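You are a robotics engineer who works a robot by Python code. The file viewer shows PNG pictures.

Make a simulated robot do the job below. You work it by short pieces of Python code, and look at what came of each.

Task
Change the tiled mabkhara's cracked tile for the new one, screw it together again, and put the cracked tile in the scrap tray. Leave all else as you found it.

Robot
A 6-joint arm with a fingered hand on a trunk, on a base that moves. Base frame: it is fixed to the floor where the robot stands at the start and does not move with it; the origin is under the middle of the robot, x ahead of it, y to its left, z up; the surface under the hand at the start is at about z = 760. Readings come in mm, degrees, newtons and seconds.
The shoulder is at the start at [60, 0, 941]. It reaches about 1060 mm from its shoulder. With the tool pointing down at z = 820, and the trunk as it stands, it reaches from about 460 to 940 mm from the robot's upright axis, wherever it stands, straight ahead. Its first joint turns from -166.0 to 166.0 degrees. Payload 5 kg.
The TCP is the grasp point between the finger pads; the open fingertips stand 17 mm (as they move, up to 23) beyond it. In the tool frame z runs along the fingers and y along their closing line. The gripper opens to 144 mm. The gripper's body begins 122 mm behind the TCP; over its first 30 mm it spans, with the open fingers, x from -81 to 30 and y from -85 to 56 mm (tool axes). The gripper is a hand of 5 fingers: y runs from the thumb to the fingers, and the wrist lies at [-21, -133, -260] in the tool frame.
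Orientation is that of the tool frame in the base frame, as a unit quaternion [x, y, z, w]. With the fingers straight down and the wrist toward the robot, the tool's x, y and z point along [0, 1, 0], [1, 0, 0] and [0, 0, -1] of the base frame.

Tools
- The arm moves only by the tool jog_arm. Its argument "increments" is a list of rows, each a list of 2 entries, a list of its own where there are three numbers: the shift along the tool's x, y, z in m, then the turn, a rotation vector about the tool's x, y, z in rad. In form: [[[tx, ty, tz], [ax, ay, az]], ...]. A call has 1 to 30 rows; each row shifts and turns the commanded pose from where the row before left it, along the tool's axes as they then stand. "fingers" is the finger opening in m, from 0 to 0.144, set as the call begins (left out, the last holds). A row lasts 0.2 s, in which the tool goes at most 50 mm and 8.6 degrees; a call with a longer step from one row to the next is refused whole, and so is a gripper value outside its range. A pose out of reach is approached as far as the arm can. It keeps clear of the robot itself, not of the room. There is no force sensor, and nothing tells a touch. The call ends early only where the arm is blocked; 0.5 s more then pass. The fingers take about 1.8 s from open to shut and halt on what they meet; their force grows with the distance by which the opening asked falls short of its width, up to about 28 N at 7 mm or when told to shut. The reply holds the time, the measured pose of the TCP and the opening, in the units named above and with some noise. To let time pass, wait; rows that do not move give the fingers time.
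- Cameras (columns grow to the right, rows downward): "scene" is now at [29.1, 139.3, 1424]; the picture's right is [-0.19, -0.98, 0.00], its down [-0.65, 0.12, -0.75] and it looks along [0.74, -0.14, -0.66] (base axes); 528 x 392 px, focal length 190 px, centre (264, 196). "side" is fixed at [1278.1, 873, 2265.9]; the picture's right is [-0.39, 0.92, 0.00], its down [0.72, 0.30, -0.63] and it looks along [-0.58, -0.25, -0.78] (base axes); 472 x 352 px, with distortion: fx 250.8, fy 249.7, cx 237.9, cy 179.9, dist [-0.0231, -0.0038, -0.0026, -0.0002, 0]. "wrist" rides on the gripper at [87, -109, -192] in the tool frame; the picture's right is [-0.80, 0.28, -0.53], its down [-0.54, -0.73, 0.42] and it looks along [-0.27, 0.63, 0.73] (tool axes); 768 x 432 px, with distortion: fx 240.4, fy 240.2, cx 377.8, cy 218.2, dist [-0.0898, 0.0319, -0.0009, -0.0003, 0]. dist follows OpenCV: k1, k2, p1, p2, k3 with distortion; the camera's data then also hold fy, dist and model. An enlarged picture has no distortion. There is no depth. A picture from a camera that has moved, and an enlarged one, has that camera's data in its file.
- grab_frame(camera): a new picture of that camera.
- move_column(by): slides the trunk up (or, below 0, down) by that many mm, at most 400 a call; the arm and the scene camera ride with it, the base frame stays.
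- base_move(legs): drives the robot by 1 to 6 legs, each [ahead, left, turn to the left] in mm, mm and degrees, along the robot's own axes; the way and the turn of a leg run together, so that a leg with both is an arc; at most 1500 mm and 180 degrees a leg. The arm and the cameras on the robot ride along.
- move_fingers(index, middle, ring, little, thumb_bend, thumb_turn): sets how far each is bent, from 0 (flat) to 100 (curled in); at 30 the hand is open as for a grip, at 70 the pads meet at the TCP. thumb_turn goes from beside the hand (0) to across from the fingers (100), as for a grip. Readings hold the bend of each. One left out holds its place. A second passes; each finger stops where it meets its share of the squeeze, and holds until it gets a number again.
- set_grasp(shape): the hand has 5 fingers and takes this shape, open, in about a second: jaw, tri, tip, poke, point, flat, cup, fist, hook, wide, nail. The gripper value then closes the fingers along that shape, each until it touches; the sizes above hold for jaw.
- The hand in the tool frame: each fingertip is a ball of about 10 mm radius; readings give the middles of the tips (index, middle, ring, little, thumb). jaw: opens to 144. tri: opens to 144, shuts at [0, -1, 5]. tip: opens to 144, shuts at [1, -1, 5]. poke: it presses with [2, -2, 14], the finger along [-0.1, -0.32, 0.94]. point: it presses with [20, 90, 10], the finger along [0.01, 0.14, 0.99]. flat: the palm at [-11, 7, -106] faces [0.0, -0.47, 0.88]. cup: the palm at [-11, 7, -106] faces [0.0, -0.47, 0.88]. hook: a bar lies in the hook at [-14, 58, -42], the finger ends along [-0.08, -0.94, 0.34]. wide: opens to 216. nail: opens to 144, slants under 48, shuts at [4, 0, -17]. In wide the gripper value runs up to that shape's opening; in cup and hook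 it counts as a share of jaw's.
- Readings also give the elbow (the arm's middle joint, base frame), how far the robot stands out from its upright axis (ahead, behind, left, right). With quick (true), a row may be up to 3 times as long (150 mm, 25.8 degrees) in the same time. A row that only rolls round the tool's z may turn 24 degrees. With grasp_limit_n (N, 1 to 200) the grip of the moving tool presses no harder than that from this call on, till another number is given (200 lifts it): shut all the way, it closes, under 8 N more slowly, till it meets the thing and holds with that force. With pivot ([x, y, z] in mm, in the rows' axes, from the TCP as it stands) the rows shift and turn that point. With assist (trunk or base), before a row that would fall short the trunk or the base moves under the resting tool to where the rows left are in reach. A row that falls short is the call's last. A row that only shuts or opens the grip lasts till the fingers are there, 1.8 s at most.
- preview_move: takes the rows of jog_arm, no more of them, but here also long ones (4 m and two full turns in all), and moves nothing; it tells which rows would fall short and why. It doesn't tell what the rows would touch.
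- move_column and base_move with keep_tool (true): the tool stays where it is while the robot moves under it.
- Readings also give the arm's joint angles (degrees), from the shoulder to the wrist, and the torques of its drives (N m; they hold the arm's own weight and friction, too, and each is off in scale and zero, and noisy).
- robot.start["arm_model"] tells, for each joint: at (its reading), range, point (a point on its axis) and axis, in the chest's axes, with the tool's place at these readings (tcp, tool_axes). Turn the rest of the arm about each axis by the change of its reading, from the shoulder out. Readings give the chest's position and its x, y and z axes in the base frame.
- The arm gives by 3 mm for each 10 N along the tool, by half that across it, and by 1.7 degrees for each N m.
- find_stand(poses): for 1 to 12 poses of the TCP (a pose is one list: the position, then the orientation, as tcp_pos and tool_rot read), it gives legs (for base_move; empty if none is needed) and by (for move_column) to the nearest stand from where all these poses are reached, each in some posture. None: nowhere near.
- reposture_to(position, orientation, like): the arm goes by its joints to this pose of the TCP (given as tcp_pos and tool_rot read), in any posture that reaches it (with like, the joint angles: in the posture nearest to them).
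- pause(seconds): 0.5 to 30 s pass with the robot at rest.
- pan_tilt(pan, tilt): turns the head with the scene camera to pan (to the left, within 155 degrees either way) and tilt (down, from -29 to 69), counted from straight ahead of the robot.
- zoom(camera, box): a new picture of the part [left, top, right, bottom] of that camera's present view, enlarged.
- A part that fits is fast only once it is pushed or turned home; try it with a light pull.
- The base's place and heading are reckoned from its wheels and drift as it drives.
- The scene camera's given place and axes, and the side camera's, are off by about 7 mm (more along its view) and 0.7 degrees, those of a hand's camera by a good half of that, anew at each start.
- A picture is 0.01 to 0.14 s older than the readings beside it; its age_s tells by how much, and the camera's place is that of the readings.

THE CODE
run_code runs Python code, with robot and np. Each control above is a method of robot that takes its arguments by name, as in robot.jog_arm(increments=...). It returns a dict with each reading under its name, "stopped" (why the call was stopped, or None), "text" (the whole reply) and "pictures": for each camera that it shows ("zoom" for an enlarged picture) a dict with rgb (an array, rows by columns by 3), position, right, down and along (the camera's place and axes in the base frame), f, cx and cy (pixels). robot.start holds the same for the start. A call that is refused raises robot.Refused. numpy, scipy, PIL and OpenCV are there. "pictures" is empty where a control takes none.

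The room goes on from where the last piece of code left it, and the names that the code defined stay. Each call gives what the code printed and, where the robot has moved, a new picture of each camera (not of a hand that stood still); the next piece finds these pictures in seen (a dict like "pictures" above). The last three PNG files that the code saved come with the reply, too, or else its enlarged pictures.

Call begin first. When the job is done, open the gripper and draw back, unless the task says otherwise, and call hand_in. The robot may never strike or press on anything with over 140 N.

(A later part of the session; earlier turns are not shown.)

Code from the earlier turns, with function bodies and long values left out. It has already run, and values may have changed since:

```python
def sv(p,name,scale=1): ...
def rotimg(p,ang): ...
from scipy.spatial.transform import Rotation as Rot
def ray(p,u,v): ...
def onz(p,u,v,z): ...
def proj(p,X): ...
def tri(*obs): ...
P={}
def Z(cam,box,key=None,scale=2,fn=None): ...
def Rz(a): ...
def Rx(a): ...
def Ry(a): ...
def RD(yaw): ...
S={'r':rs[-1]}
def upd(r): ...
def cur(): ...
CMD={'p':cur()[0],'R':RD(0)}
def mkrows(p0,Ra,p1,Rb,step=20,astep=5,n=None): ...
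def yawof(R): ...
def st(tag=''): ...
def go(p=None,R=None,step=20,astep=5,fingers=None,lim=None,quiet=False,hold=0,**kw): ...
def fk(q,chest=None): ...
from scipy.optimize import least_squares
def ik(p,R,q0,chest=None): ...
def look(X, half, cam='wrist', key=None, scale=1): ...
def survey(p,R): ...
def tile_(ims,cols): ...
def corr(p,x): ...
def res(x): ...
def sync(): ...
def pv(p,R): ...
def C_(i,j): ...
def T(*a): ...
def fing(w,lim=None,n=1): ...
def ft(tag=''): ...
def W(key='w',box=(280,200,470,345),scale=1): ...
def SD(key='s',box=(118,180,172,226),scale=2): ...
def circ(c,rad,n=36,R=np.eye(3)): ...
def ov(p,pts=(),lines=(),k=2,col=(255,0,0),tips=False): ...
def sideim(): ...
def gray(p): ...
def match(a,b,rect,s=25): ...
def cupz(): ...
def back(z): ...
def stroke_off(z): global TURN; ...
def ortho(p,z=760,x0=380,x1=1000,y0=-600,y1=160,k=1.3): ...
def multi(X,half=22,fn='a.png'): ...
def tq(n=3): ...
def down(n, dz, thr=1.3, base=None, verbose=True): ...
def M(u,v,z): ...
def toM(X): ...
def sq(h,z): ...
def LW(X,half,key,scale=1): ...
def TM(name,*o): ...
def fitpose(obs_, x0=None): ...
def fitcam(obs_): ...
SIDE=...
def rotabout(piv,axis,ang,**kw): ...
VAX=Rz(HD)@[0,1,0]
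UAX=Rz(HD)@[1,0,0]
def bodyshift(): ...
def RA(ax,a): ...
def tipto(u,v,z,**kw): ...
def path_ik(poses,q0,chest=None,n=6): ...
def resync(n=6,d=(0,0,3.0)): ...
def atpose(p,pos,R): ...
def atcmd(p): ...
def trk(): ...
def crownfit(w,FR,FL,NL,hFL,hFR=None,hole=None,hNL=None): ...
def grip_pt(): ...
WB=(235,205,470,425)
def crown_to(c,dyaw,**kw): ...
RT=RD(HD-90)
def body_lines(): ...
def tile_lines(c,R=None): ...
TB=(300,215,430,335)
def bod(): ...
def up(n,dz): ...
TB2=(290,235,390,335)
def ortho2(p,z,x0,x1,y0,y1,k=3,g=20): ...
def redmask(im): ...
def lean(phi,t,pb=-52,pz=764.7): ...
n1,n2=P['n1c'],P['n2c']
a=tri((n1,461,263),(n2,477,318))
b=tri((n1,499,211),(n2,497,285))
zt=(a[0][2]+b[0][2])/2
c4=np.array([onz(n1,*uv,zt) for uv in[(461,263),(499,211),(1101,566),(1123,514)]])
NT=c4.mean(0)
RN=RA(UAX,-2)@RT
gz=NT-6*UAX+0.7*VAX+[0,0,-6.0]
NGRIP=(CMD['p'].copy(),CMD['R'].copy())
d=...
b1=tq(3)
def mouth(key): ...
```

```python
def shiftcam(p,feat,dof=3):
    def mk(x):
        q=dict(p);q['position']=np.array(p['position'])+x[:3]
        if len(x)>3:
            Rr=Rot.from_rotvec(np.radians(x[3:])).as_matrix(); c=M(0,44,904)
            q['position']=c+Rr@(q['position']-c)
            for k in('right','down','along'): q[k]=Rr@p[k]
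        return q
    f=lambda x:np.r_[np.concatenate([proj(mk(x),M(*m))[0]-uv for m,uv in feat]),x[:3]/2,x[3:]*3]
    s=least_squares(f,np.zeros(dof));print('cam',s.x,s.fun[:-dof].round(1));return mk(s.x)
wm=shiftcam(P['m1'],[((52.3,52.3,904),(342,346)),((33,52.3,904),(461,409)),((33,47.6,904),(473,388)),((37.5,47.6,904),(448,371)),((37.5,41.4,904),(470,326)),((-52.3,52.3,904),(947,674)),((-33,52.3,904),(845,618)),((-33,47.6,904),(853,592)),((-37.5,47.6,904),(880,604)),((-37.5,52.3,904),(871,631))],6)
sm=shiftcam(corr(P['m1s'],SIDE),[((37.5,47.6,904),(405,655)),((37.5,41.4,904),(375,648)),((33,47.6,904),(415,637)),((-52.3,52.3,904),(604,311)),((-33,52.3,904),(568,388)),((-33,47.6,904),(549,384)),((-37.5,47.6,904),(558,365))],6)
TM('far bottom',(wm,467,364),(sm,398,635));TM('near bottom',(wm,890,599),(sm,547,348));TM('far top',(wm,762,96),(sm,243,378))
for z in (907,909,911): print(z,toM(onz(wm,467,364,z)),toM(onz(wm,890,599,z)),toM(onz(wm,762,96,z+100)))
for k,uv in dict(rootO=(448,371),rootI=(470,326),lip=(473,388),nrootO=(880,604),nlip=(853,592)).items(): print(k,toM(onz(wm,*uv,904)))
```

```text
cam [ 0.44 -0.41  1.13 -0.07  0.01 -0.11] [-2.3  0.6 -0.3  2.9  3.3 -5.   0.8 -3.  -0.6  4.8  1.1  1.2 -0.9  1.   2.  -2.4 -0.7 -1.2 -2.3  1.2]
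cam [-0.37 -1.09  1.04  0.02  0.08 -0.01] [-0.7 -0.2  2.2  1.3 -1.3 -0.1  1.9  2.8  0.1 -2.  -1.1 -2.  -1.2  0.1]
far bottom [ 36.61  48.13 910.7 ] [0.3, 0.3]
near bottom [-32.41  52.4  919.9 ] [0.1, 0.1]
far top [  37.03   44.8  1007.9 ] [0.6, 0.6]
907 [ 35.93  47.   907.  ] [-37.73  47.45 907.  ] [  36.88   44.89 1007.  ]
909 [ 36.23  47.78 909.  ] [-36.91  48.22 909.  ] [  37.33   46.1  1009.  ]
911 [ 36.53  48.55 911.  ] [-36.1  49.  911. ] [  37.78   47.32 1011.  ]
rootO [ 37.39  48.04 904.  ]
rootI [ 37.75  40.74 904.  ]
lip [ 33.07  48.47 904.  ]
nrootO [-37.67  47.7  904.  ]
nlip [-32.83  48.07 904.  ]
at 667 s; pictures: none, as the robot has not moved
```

```python
print(CMD, TB, TB2, WB)
print(st())
```

```text
{'p': array([ 694.34,   -1.64, 1004.  ]), 'R': array([[ 0.98,  0.18,  0.01],
       [ 0.18, -0.98, -0.03],
       [ 0.  ,  0.03, -1.  ]])} (300, 215, 430, 335) (290, 235, 390, 335) (235, 205, 470, 425)
 t 667.0 p [ 694.    -1.4 1003.9] yaw -79.9 dP [-0.34  0.24 -0.1 ] dR [-0.2   0.16 -0.01] w 0.0 tq [0.54, -30.31, -0.38, -15.79, -2.86, -1.21, 0.19] stop None
None
at 667 s; pictures: none, as the robot has not moved
```

```python
go(M(-5.7,43.1,1002.5),RN)
P['h1']=atcmd(W(None,TB2,2)); P['h1s']=Z('side',(132,192,162,214),None,2)
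sv(P['h1'],'a.png'); sv(P['h1s'],'s.png')
print(toM(cur()[0]))
```

```text
t 667.7 p [ 694.7   -1.7 1003.3] yaw -79.9 dP [-0.13  0.97  0.8 ] dR [-0.2   0.16 -0.01] w 0.0 tq [0.67, -30.15, -0.54, -16.02, -2.83, -1.14, 0.13] stop None
[  -5.66   44.08 1003.3 ]
at 668 s; pictures: scene, wrist, side, a.png, s.png
```

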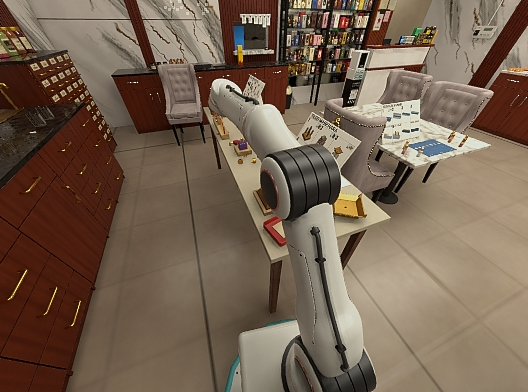

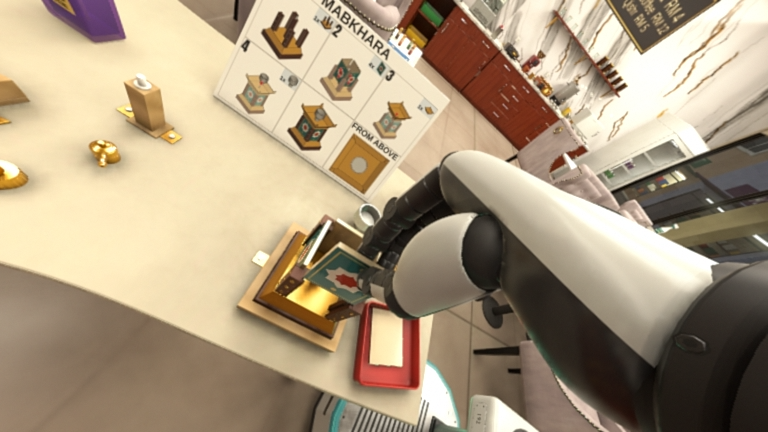

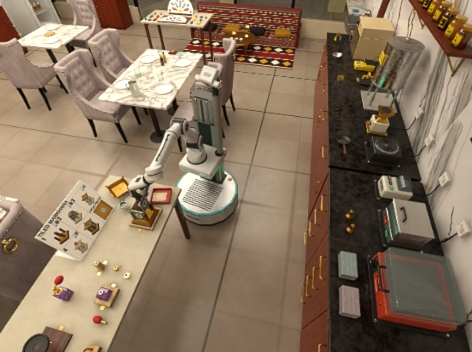

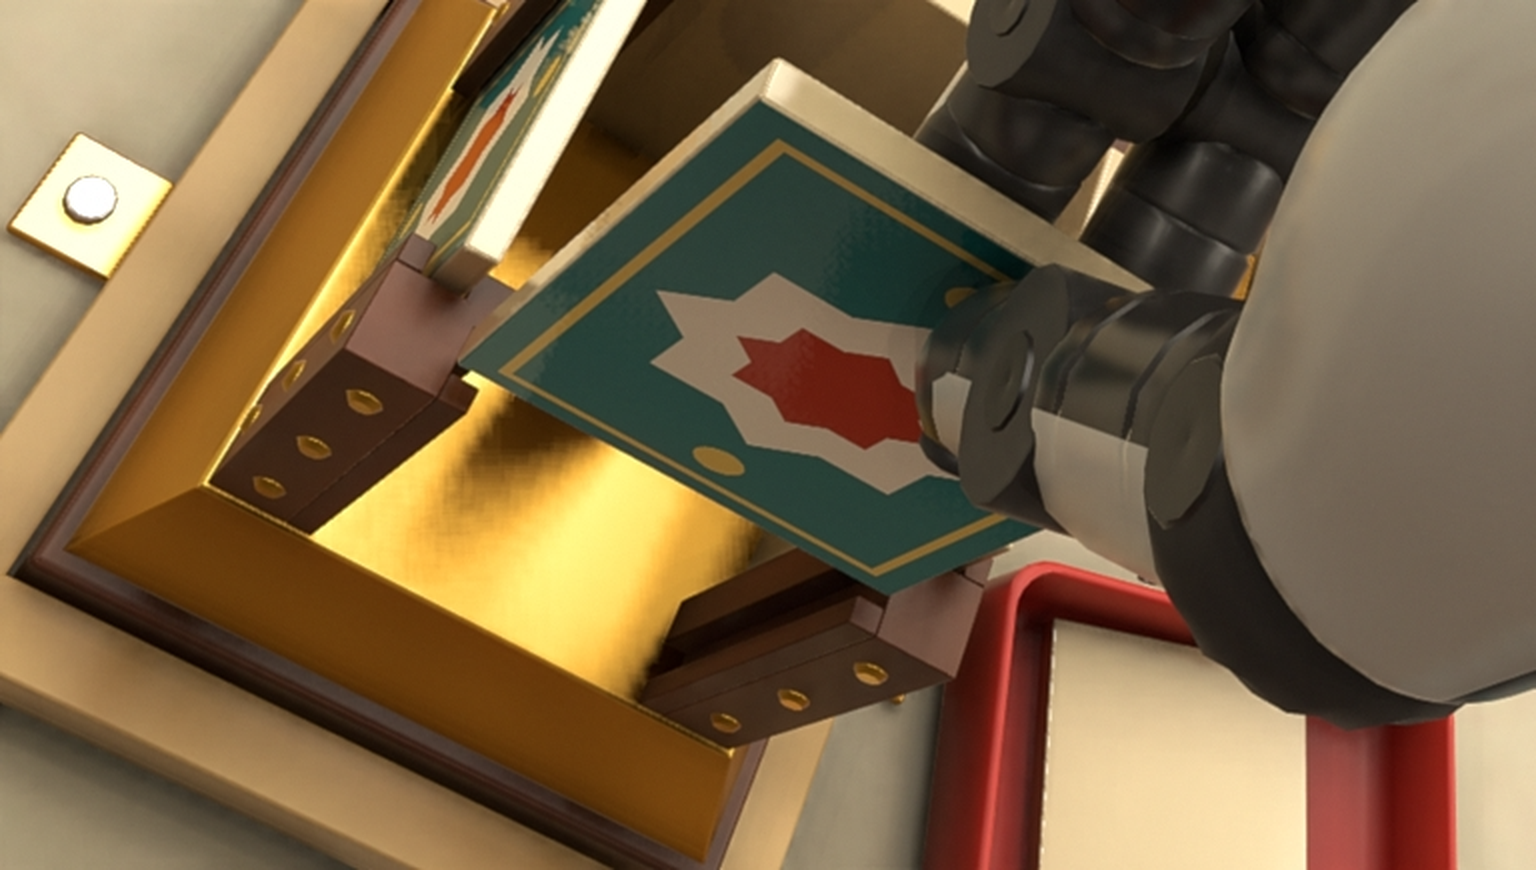

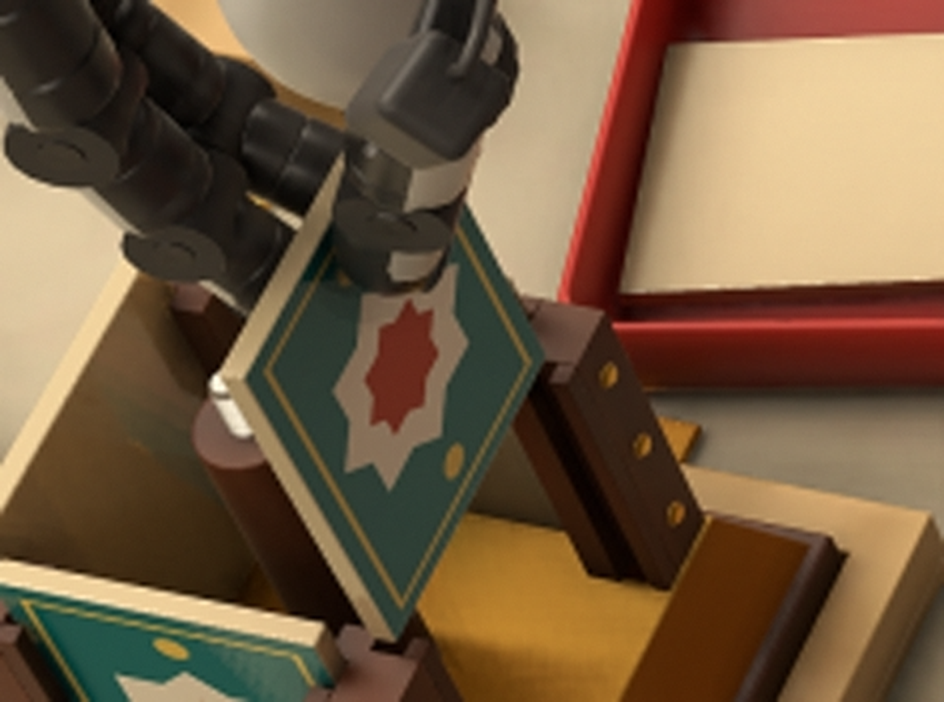

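```python
ref=SD(None)
b1=tq(4); print(b1)
down(3,1.0,base=b1)
mouth('h2'); print(bod())
```

```text
[  0.24 -30.37  -0.37 -15.89  -2.81  -1.2    0.15]
cmd 1001.5 [ 693.8   -2.5 1001.3] dq [ 0.08 -0.29 -0.25 -0.04  0.05] 0.0
cmd 1000.5 [ 694.4   -3.6 1000. ] dq [-0.08 -0.32  0.12  0.02 -0.  ] 0.0
cmd 999.5 [694.4  -2.  998.3] dq [ 0.02 -0.18  0.02 -0.02  0.01] 0.0
[-0. -0.]
at 672 s; pictures: scene, wrist, side, a.png, s.png
```

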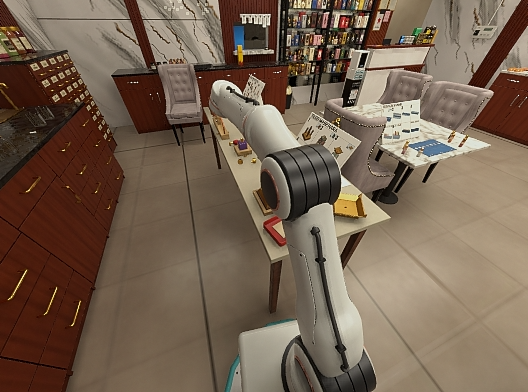

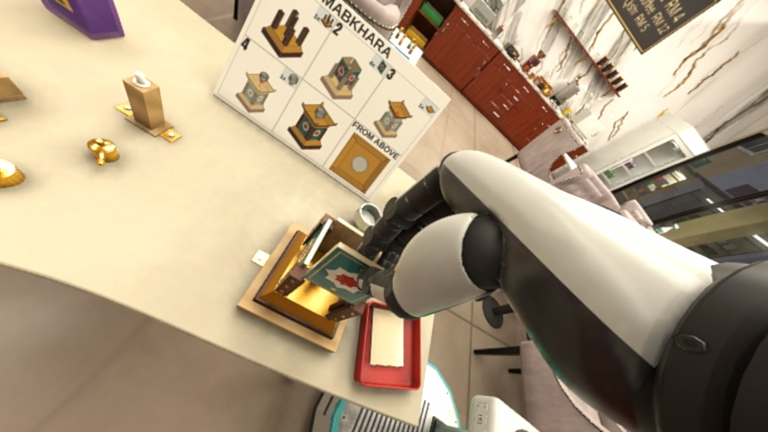

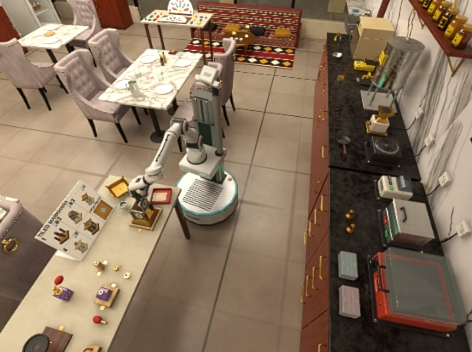

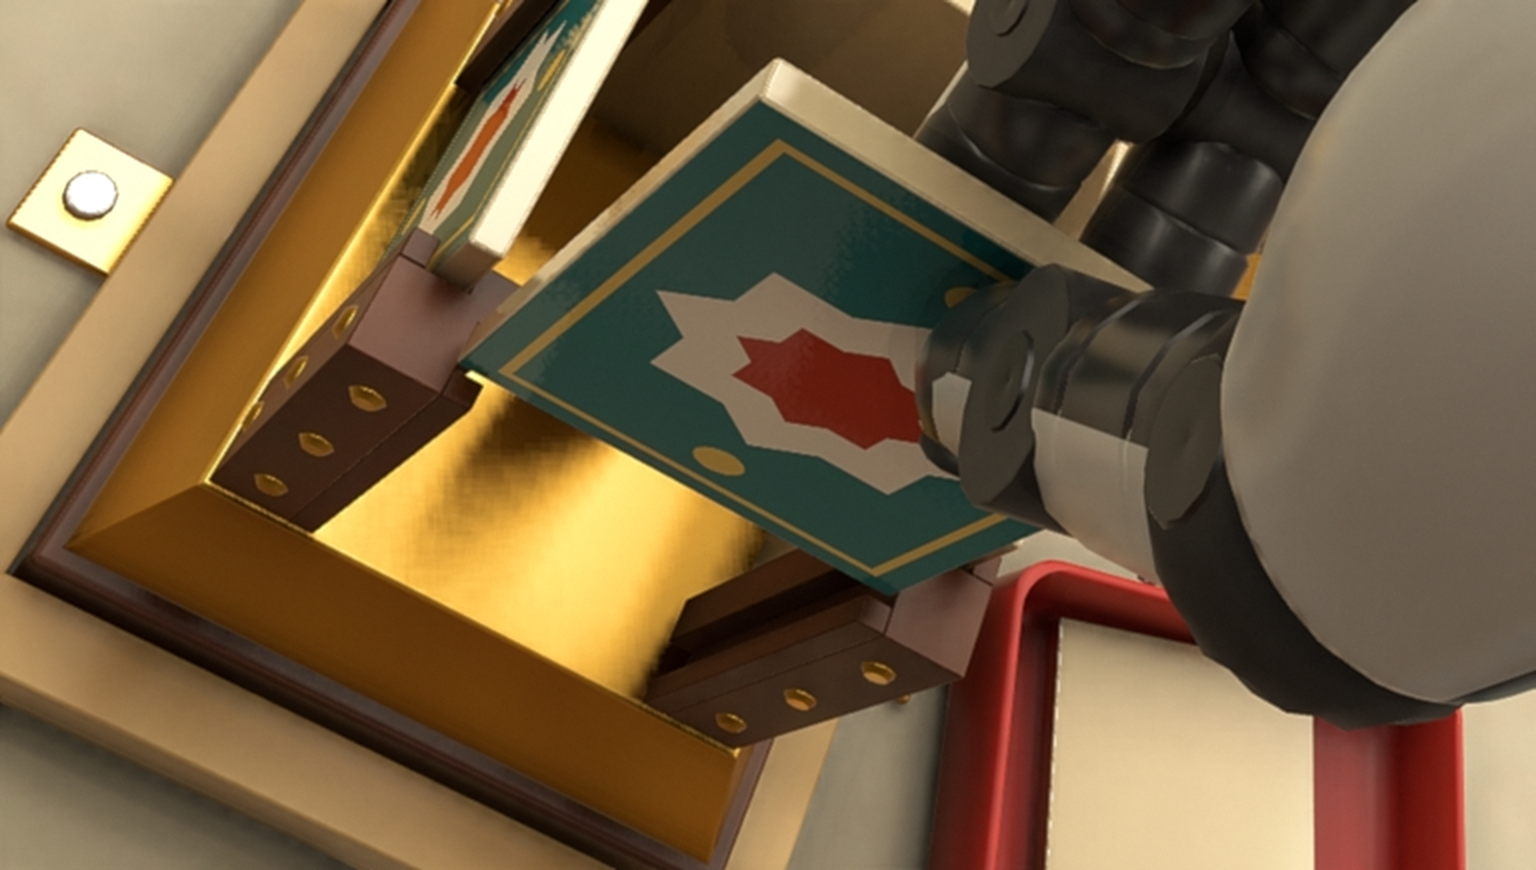

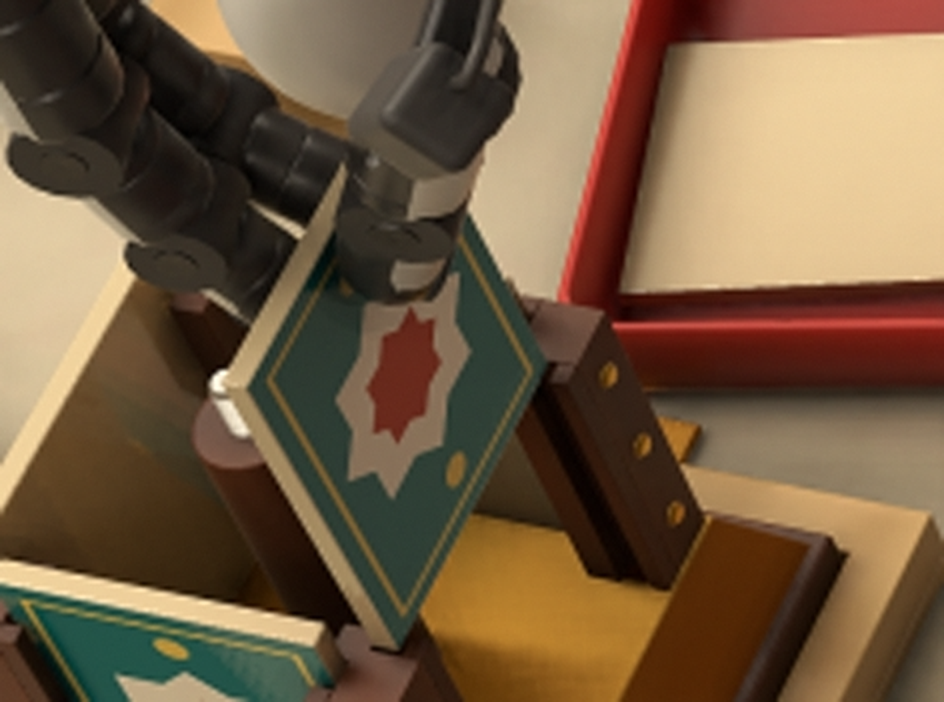

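```python
down(5,1.0,thr=1.0,base=b1)
mouth('h3'); print(bod())
```

```text
cmd 998.5 [694.4  -3.7 998.2] dq [-0.18 -0.01  0.24 -0.02  0.06] 0.0
cmd 997.5 [694.4  -3.7 998.2] dq [0.04 0.11 0.02 0.04 0.04] 0.0
cmd 996.5 [695.9  -2.8 995.2] dq [ 0.02 -0.1   0.    0.01  0.01] 0.0
cmd 995.5 [694.5  -4.4 996. ] dq [-0.14 -0.02  0.31  0.02 -0.  ] 0.0
cmd 994.5 [695.6  -3.3 992.8] dq [-0.27 -0.13 -0.01  0.    0.01] 0.0
[ 0. -0.]
at 677 s; pictures: scene, wrist, side, a.png, s.png
```

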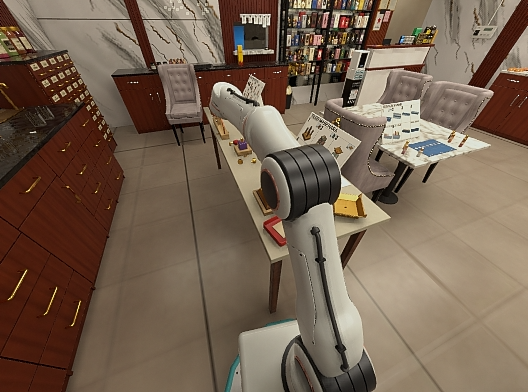

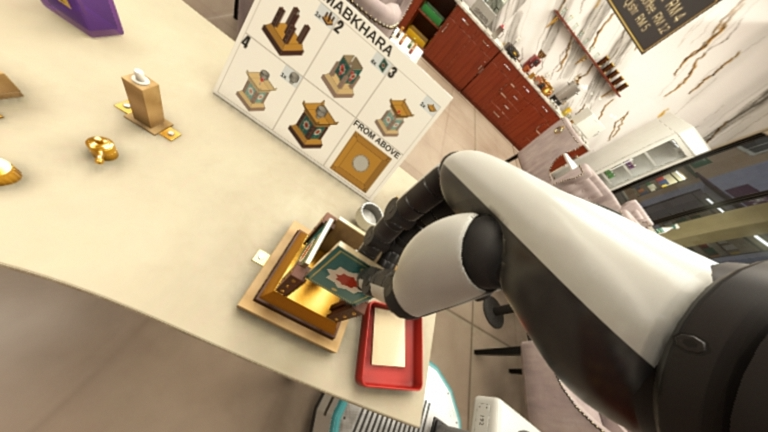

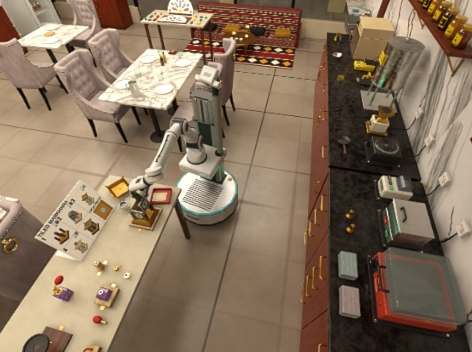

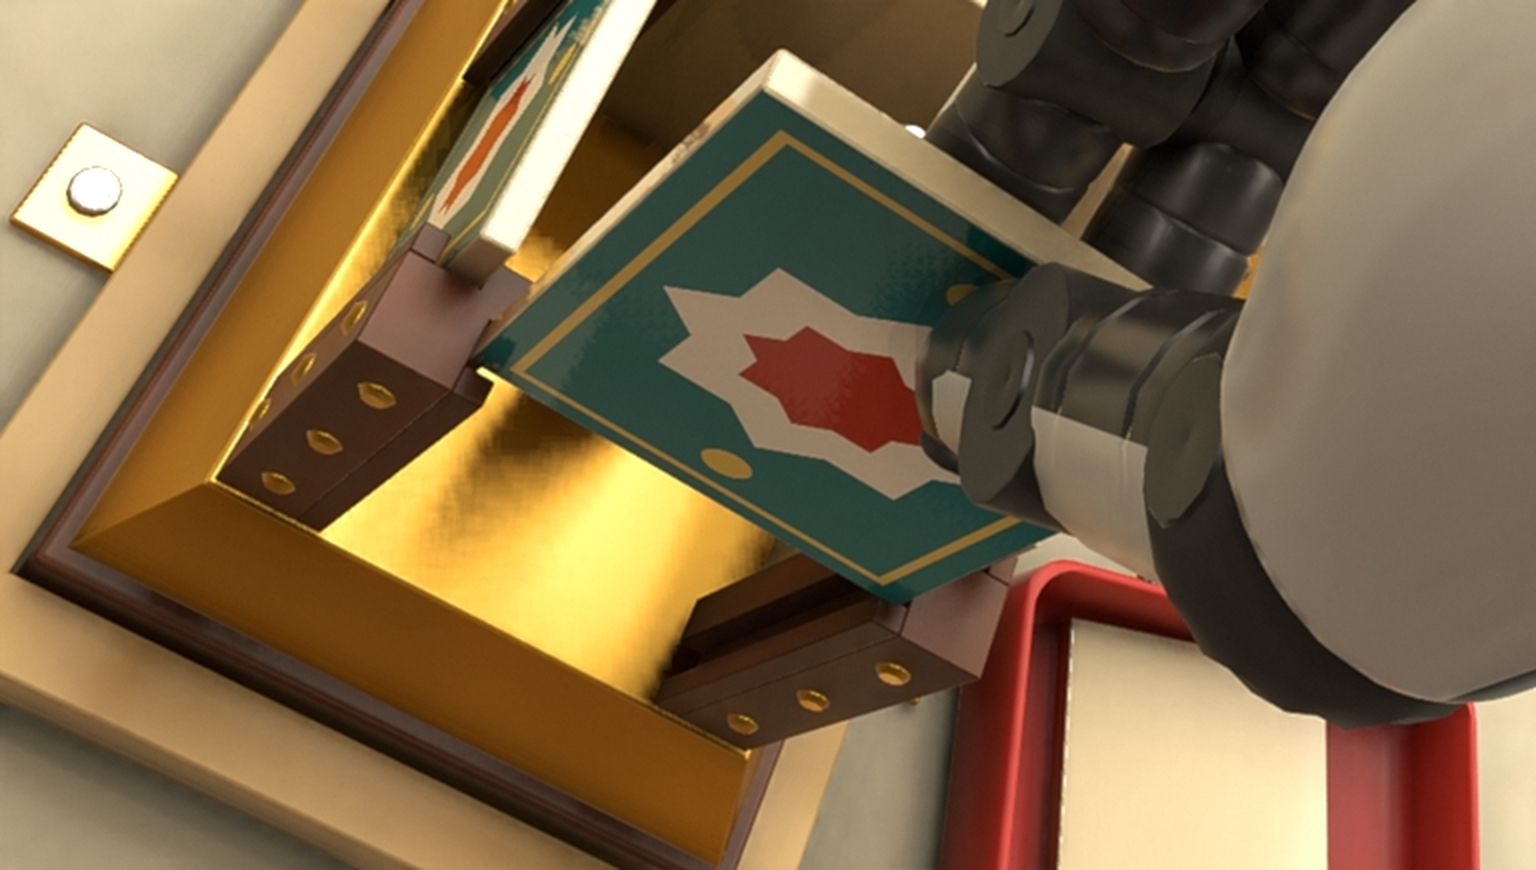

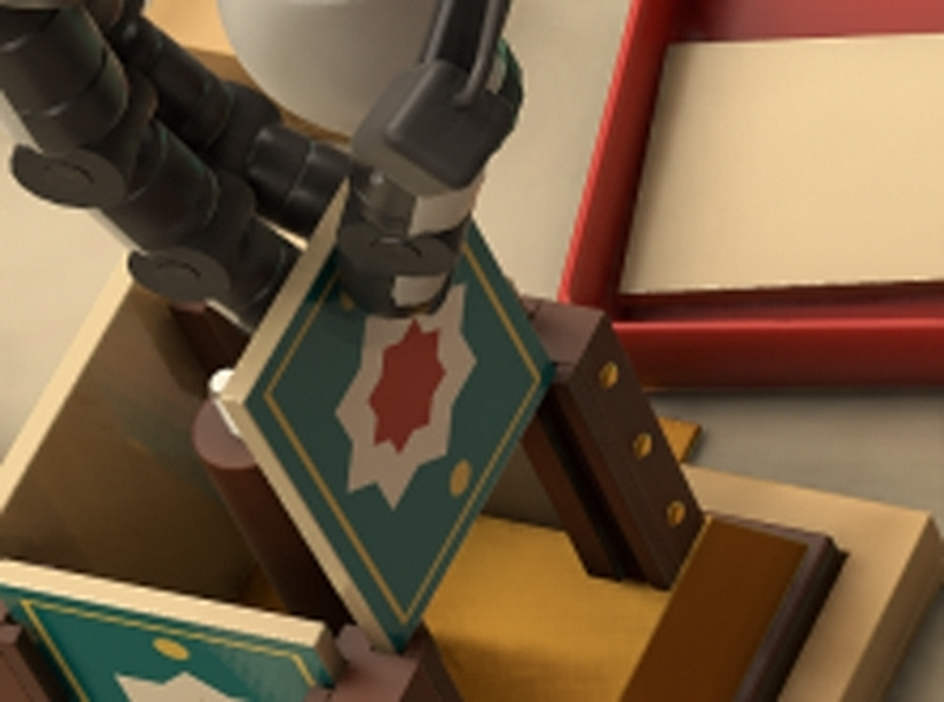

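```python
a=Z('wrist',(308,264,336,286),None,2); b=Z('wrist',(335,292,363,314),None,2)
print(a['rgb'].shape)
sv(a,'a.png'); sv(b,'b.png')
s=Z('side',(138,200,154,215),None,2); sv(s,'s.png')
```

```text
(870, 1536, 3)
at 677 s; pictures: a.png, b.png, s.png
```

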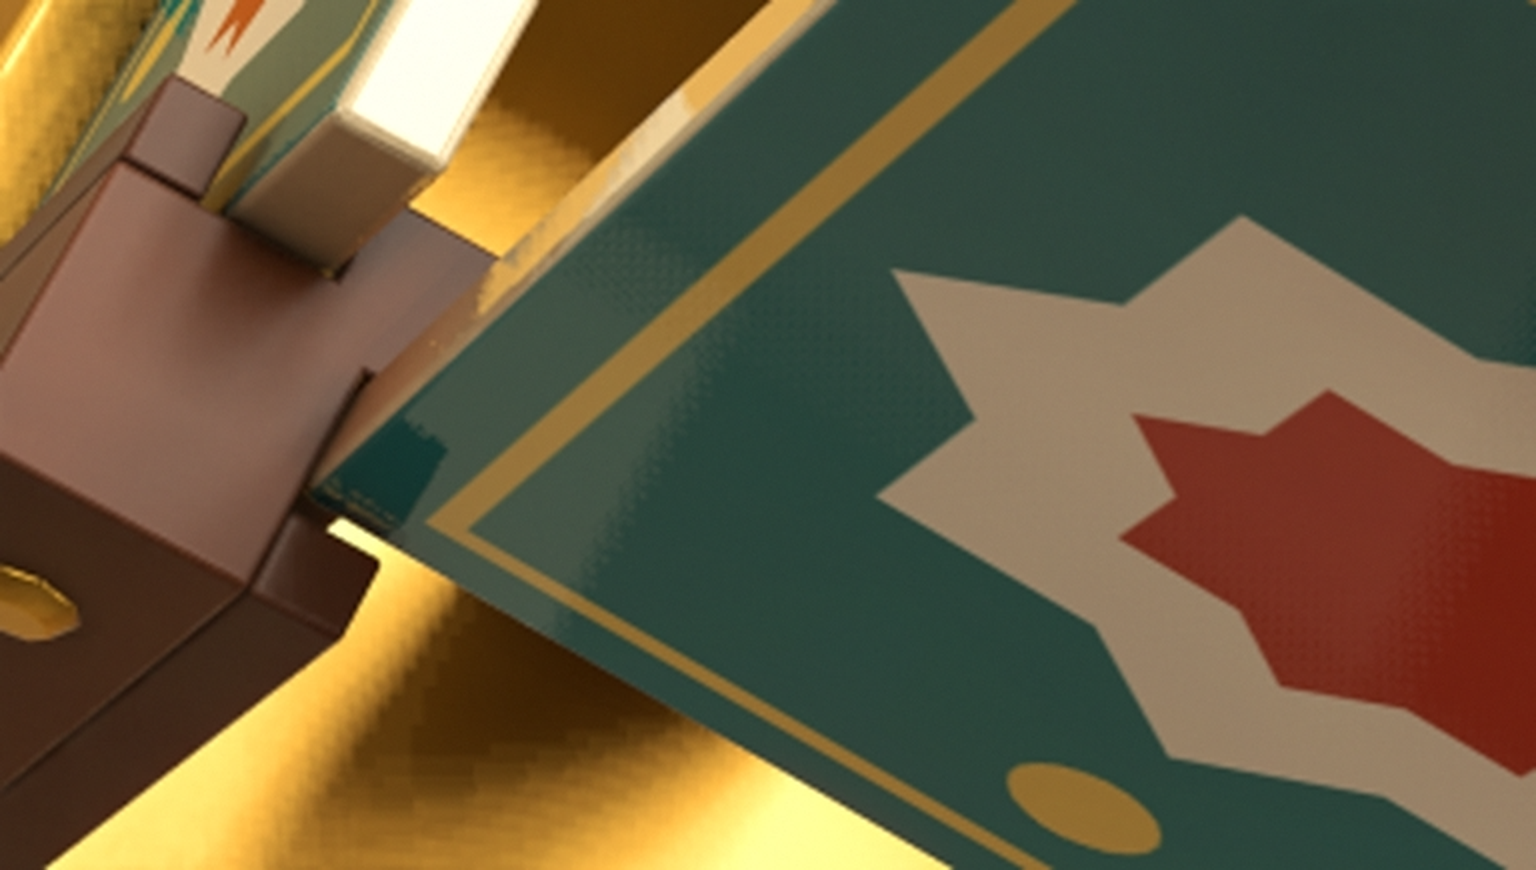

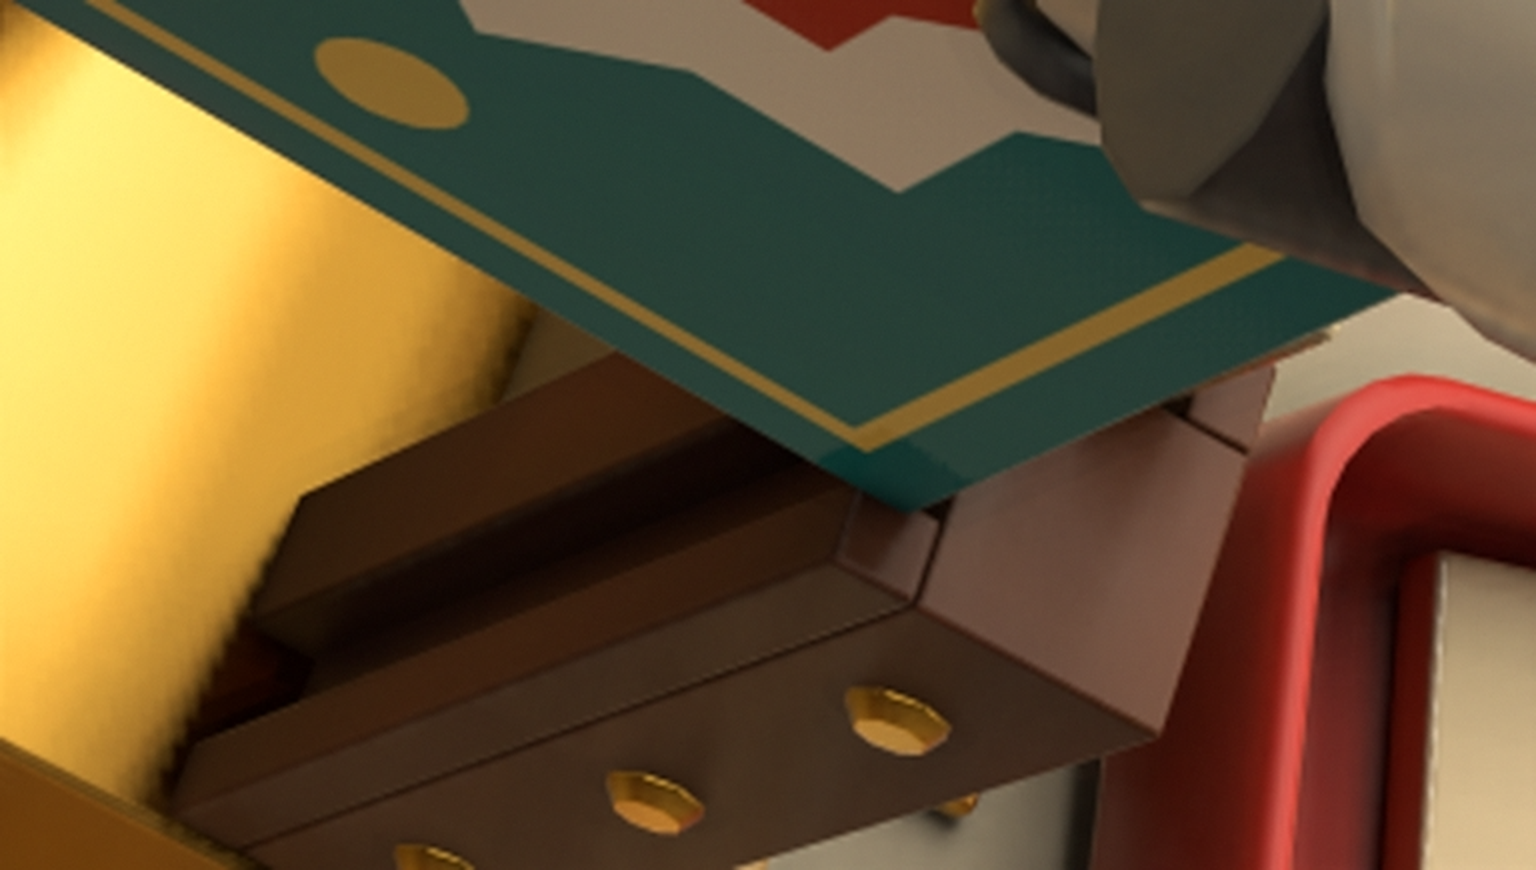

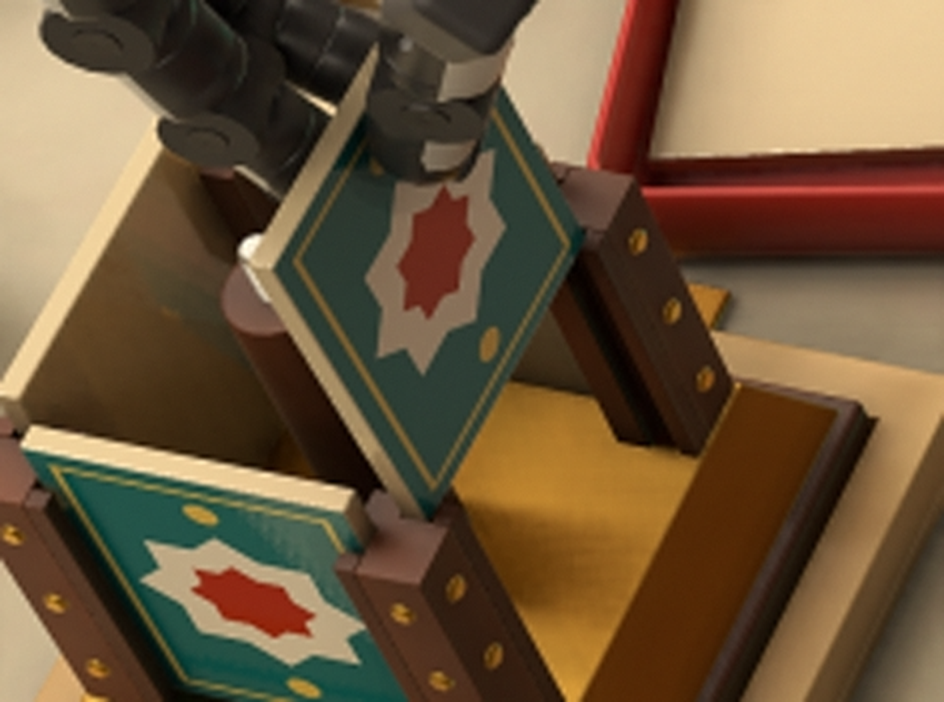

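```python
down(4,1.5,thr=0.8,base=b1)
mouth('h4'); print(bod())
print(match(P['h3'],P['h4'],(660,260,900,500),s=30))
```

```text
cmd 993.0 [695.2  -2.7 993. ] dq [-0.3  -0.06  0.35  0.12  0.08] 0.0
cmd 991.5 [695.9  -3.1 991.3] dq [-0.45  0.12  0.61  0.15  0.09] 0.0
cmd 990.0 [694.9  -3.1 988.8] dq [ 0.06  0.53 -0.53 -0.05  0.03] 0.2
cmd 988.5 [694.9  -2.8 988.7] dq [-0.29  0.66 -0.33  0.08 -0.12] 0.1
[0. 0.]
(array([ 0.36, -3.1 ], dtype=float32), 0.9544897675514221)
at 681 s; pictures: scene, wrist, side, a.png, s.png
```

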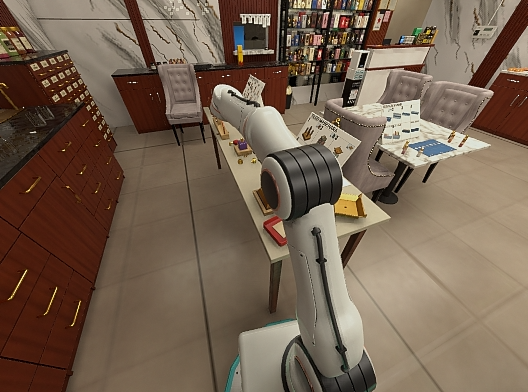

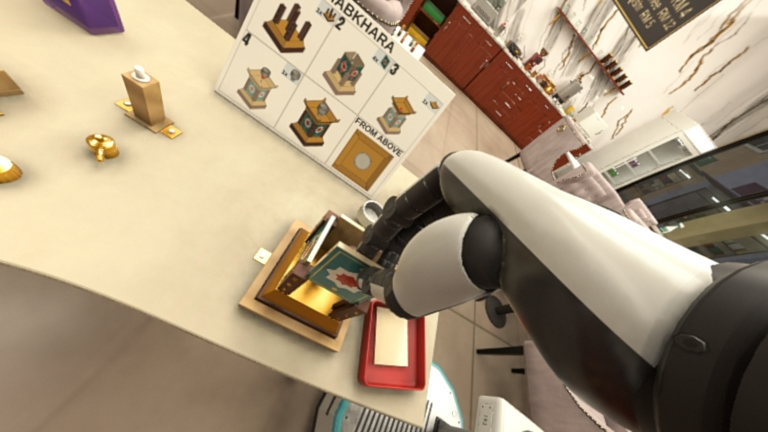

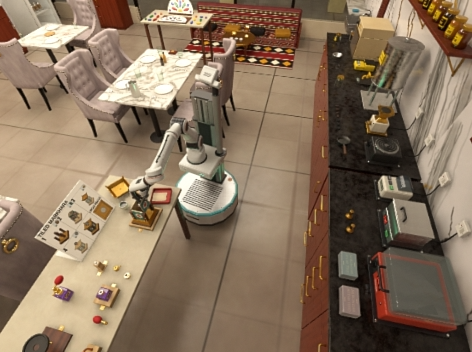

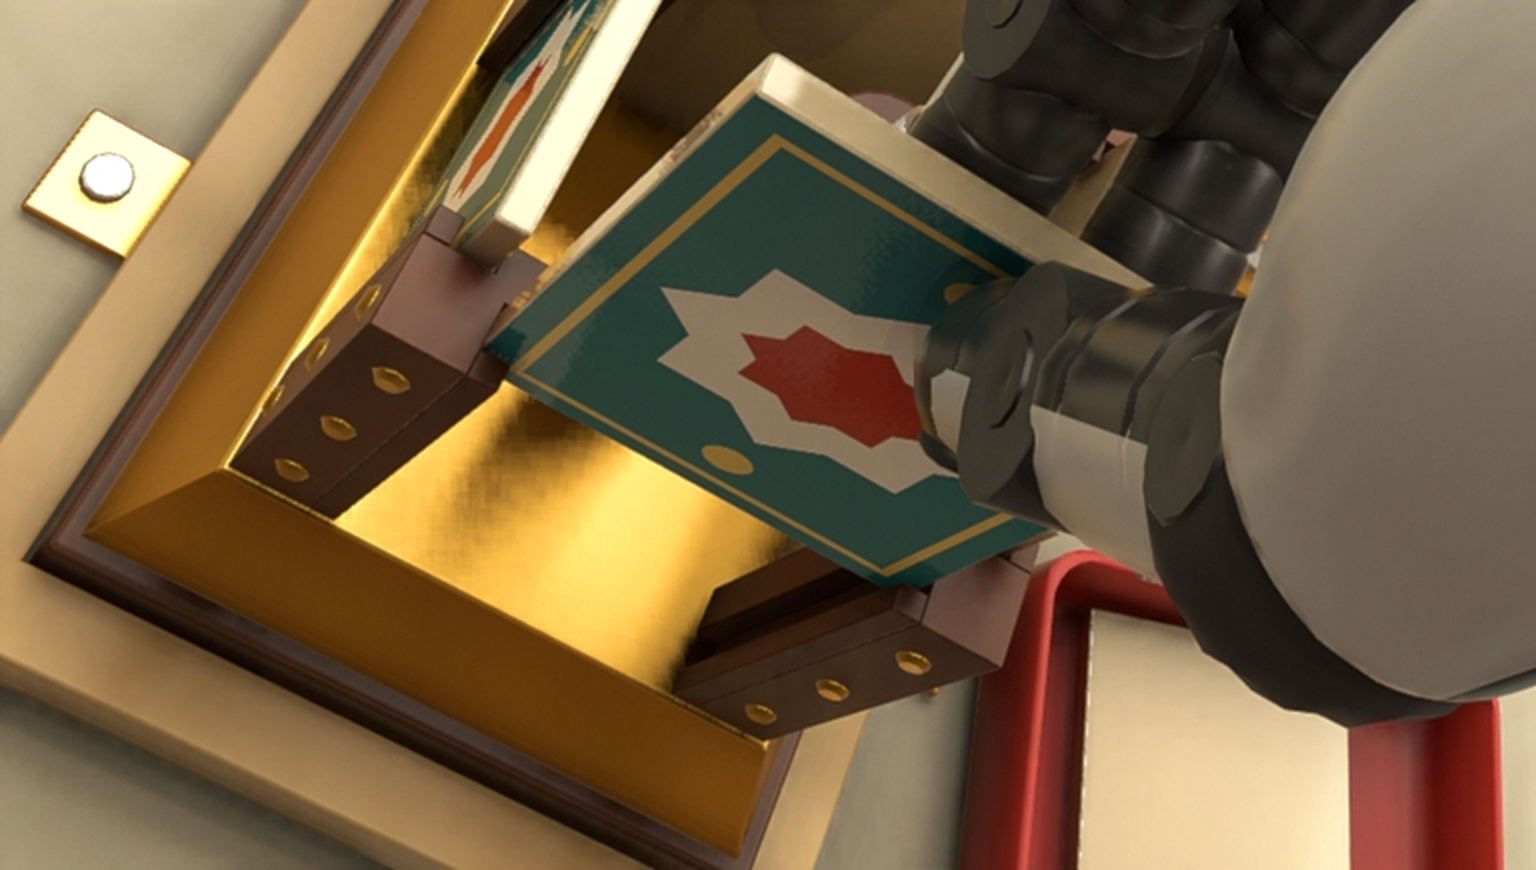

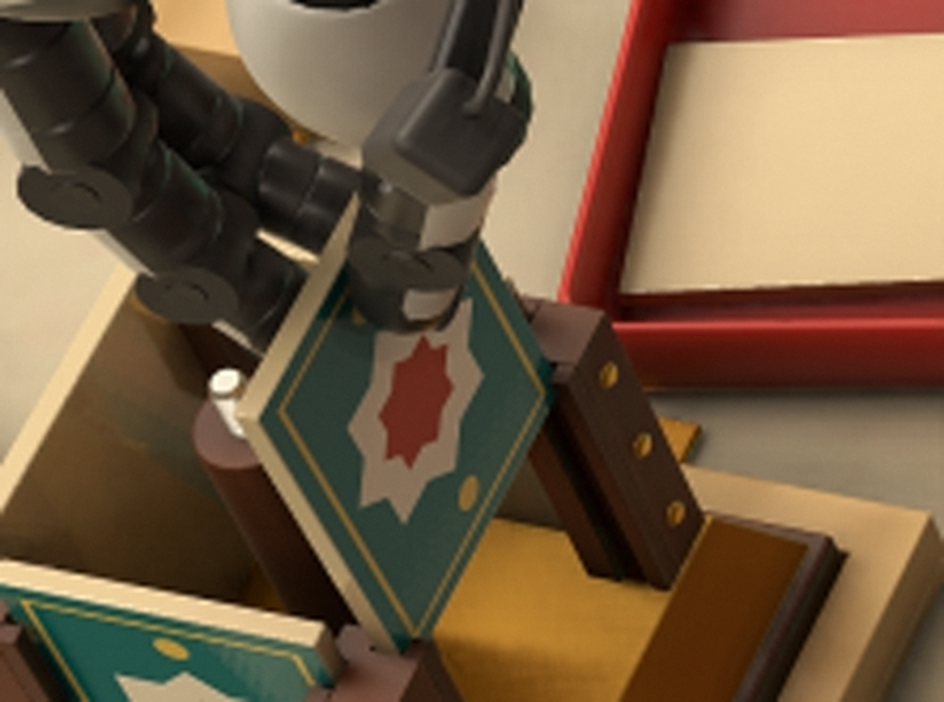

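```python
def dn(n,dz,thr=2.2):
    for i in range(n):
        go(CMD['p']-[0,0,dz],step=3,quiet=True); d=tq(2)-b1; a=bod(); print(round(CMD['p'][2],1),toM(cur()[0]),d[[0,1,3,4,5]],a,S['r']['width'])
        if np.abs(a).max()>1.2 or d[1]>thr: print('resists'); return False
    return True
dn(12,3)
mouth('h5')
```

```text
985.5 [ -7.11  43.32 986.6 ] [-0.7   0.39  0.08  0.19 -0.12] [-0.  0.] 0.1
982.5 [ -5.4   43.22 982.1 ] [-0.43  0.08 -0.22  0.14 -0.15] [-0.  0.] 0.1
979.5 [ -6.52  43.21 979.3 ] [0.04 0.15 0.25 0.18 0.11] [-0.  0.] 0.0
976.5 [ -6.75  43.05 977.1 ] [-0.28  0.33 -0.39  0.06  0.19] [-0.  0.] 0.0
973.5 [ -5.44  43.02 972.1 ] [-0.33 -0.32 -0.07  0.02  0.03] [-0.  0.] 0.0
970.5 [ -6.23  43.16 971.  ] [-0.02  0.17  0.11  0.11  0.1 ] [-0.  0.] 0.0
967.5 [ -6.12  42.63 968.2 ] [-0.21  0.41 -0.02  0.05  0.09] [-0.  0.] 0.0
964.5 [ -6.76  42.44 964.8 ] [-0.11 -0.04 -0.08  0.04  0.13] [-0.  0.] 0.0
961.5 [ -5.95  41.89 961.5 ] [-0.22 -0.11  0.19  0.07  0.17] [-0.  0.] 0.0
958.5 [ -5.73  41.96 959.1 ] [-0.39  0.58 -0.21  0.    0.16] [-0.  0.] 0.0
955.5 [ -6.16  42.95 956.1 ] [-0.24  0.23  0.31  0.14  0.07] [-0.  0.] 0.0
952.5 [ -5.35  43.51 952.7 ] [-0.01 -0.13  0.07  0.03  0.24] [-0.  0.] 0.0
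at 694 s; pictures: scene, wrist, side, a.png, s.png
```

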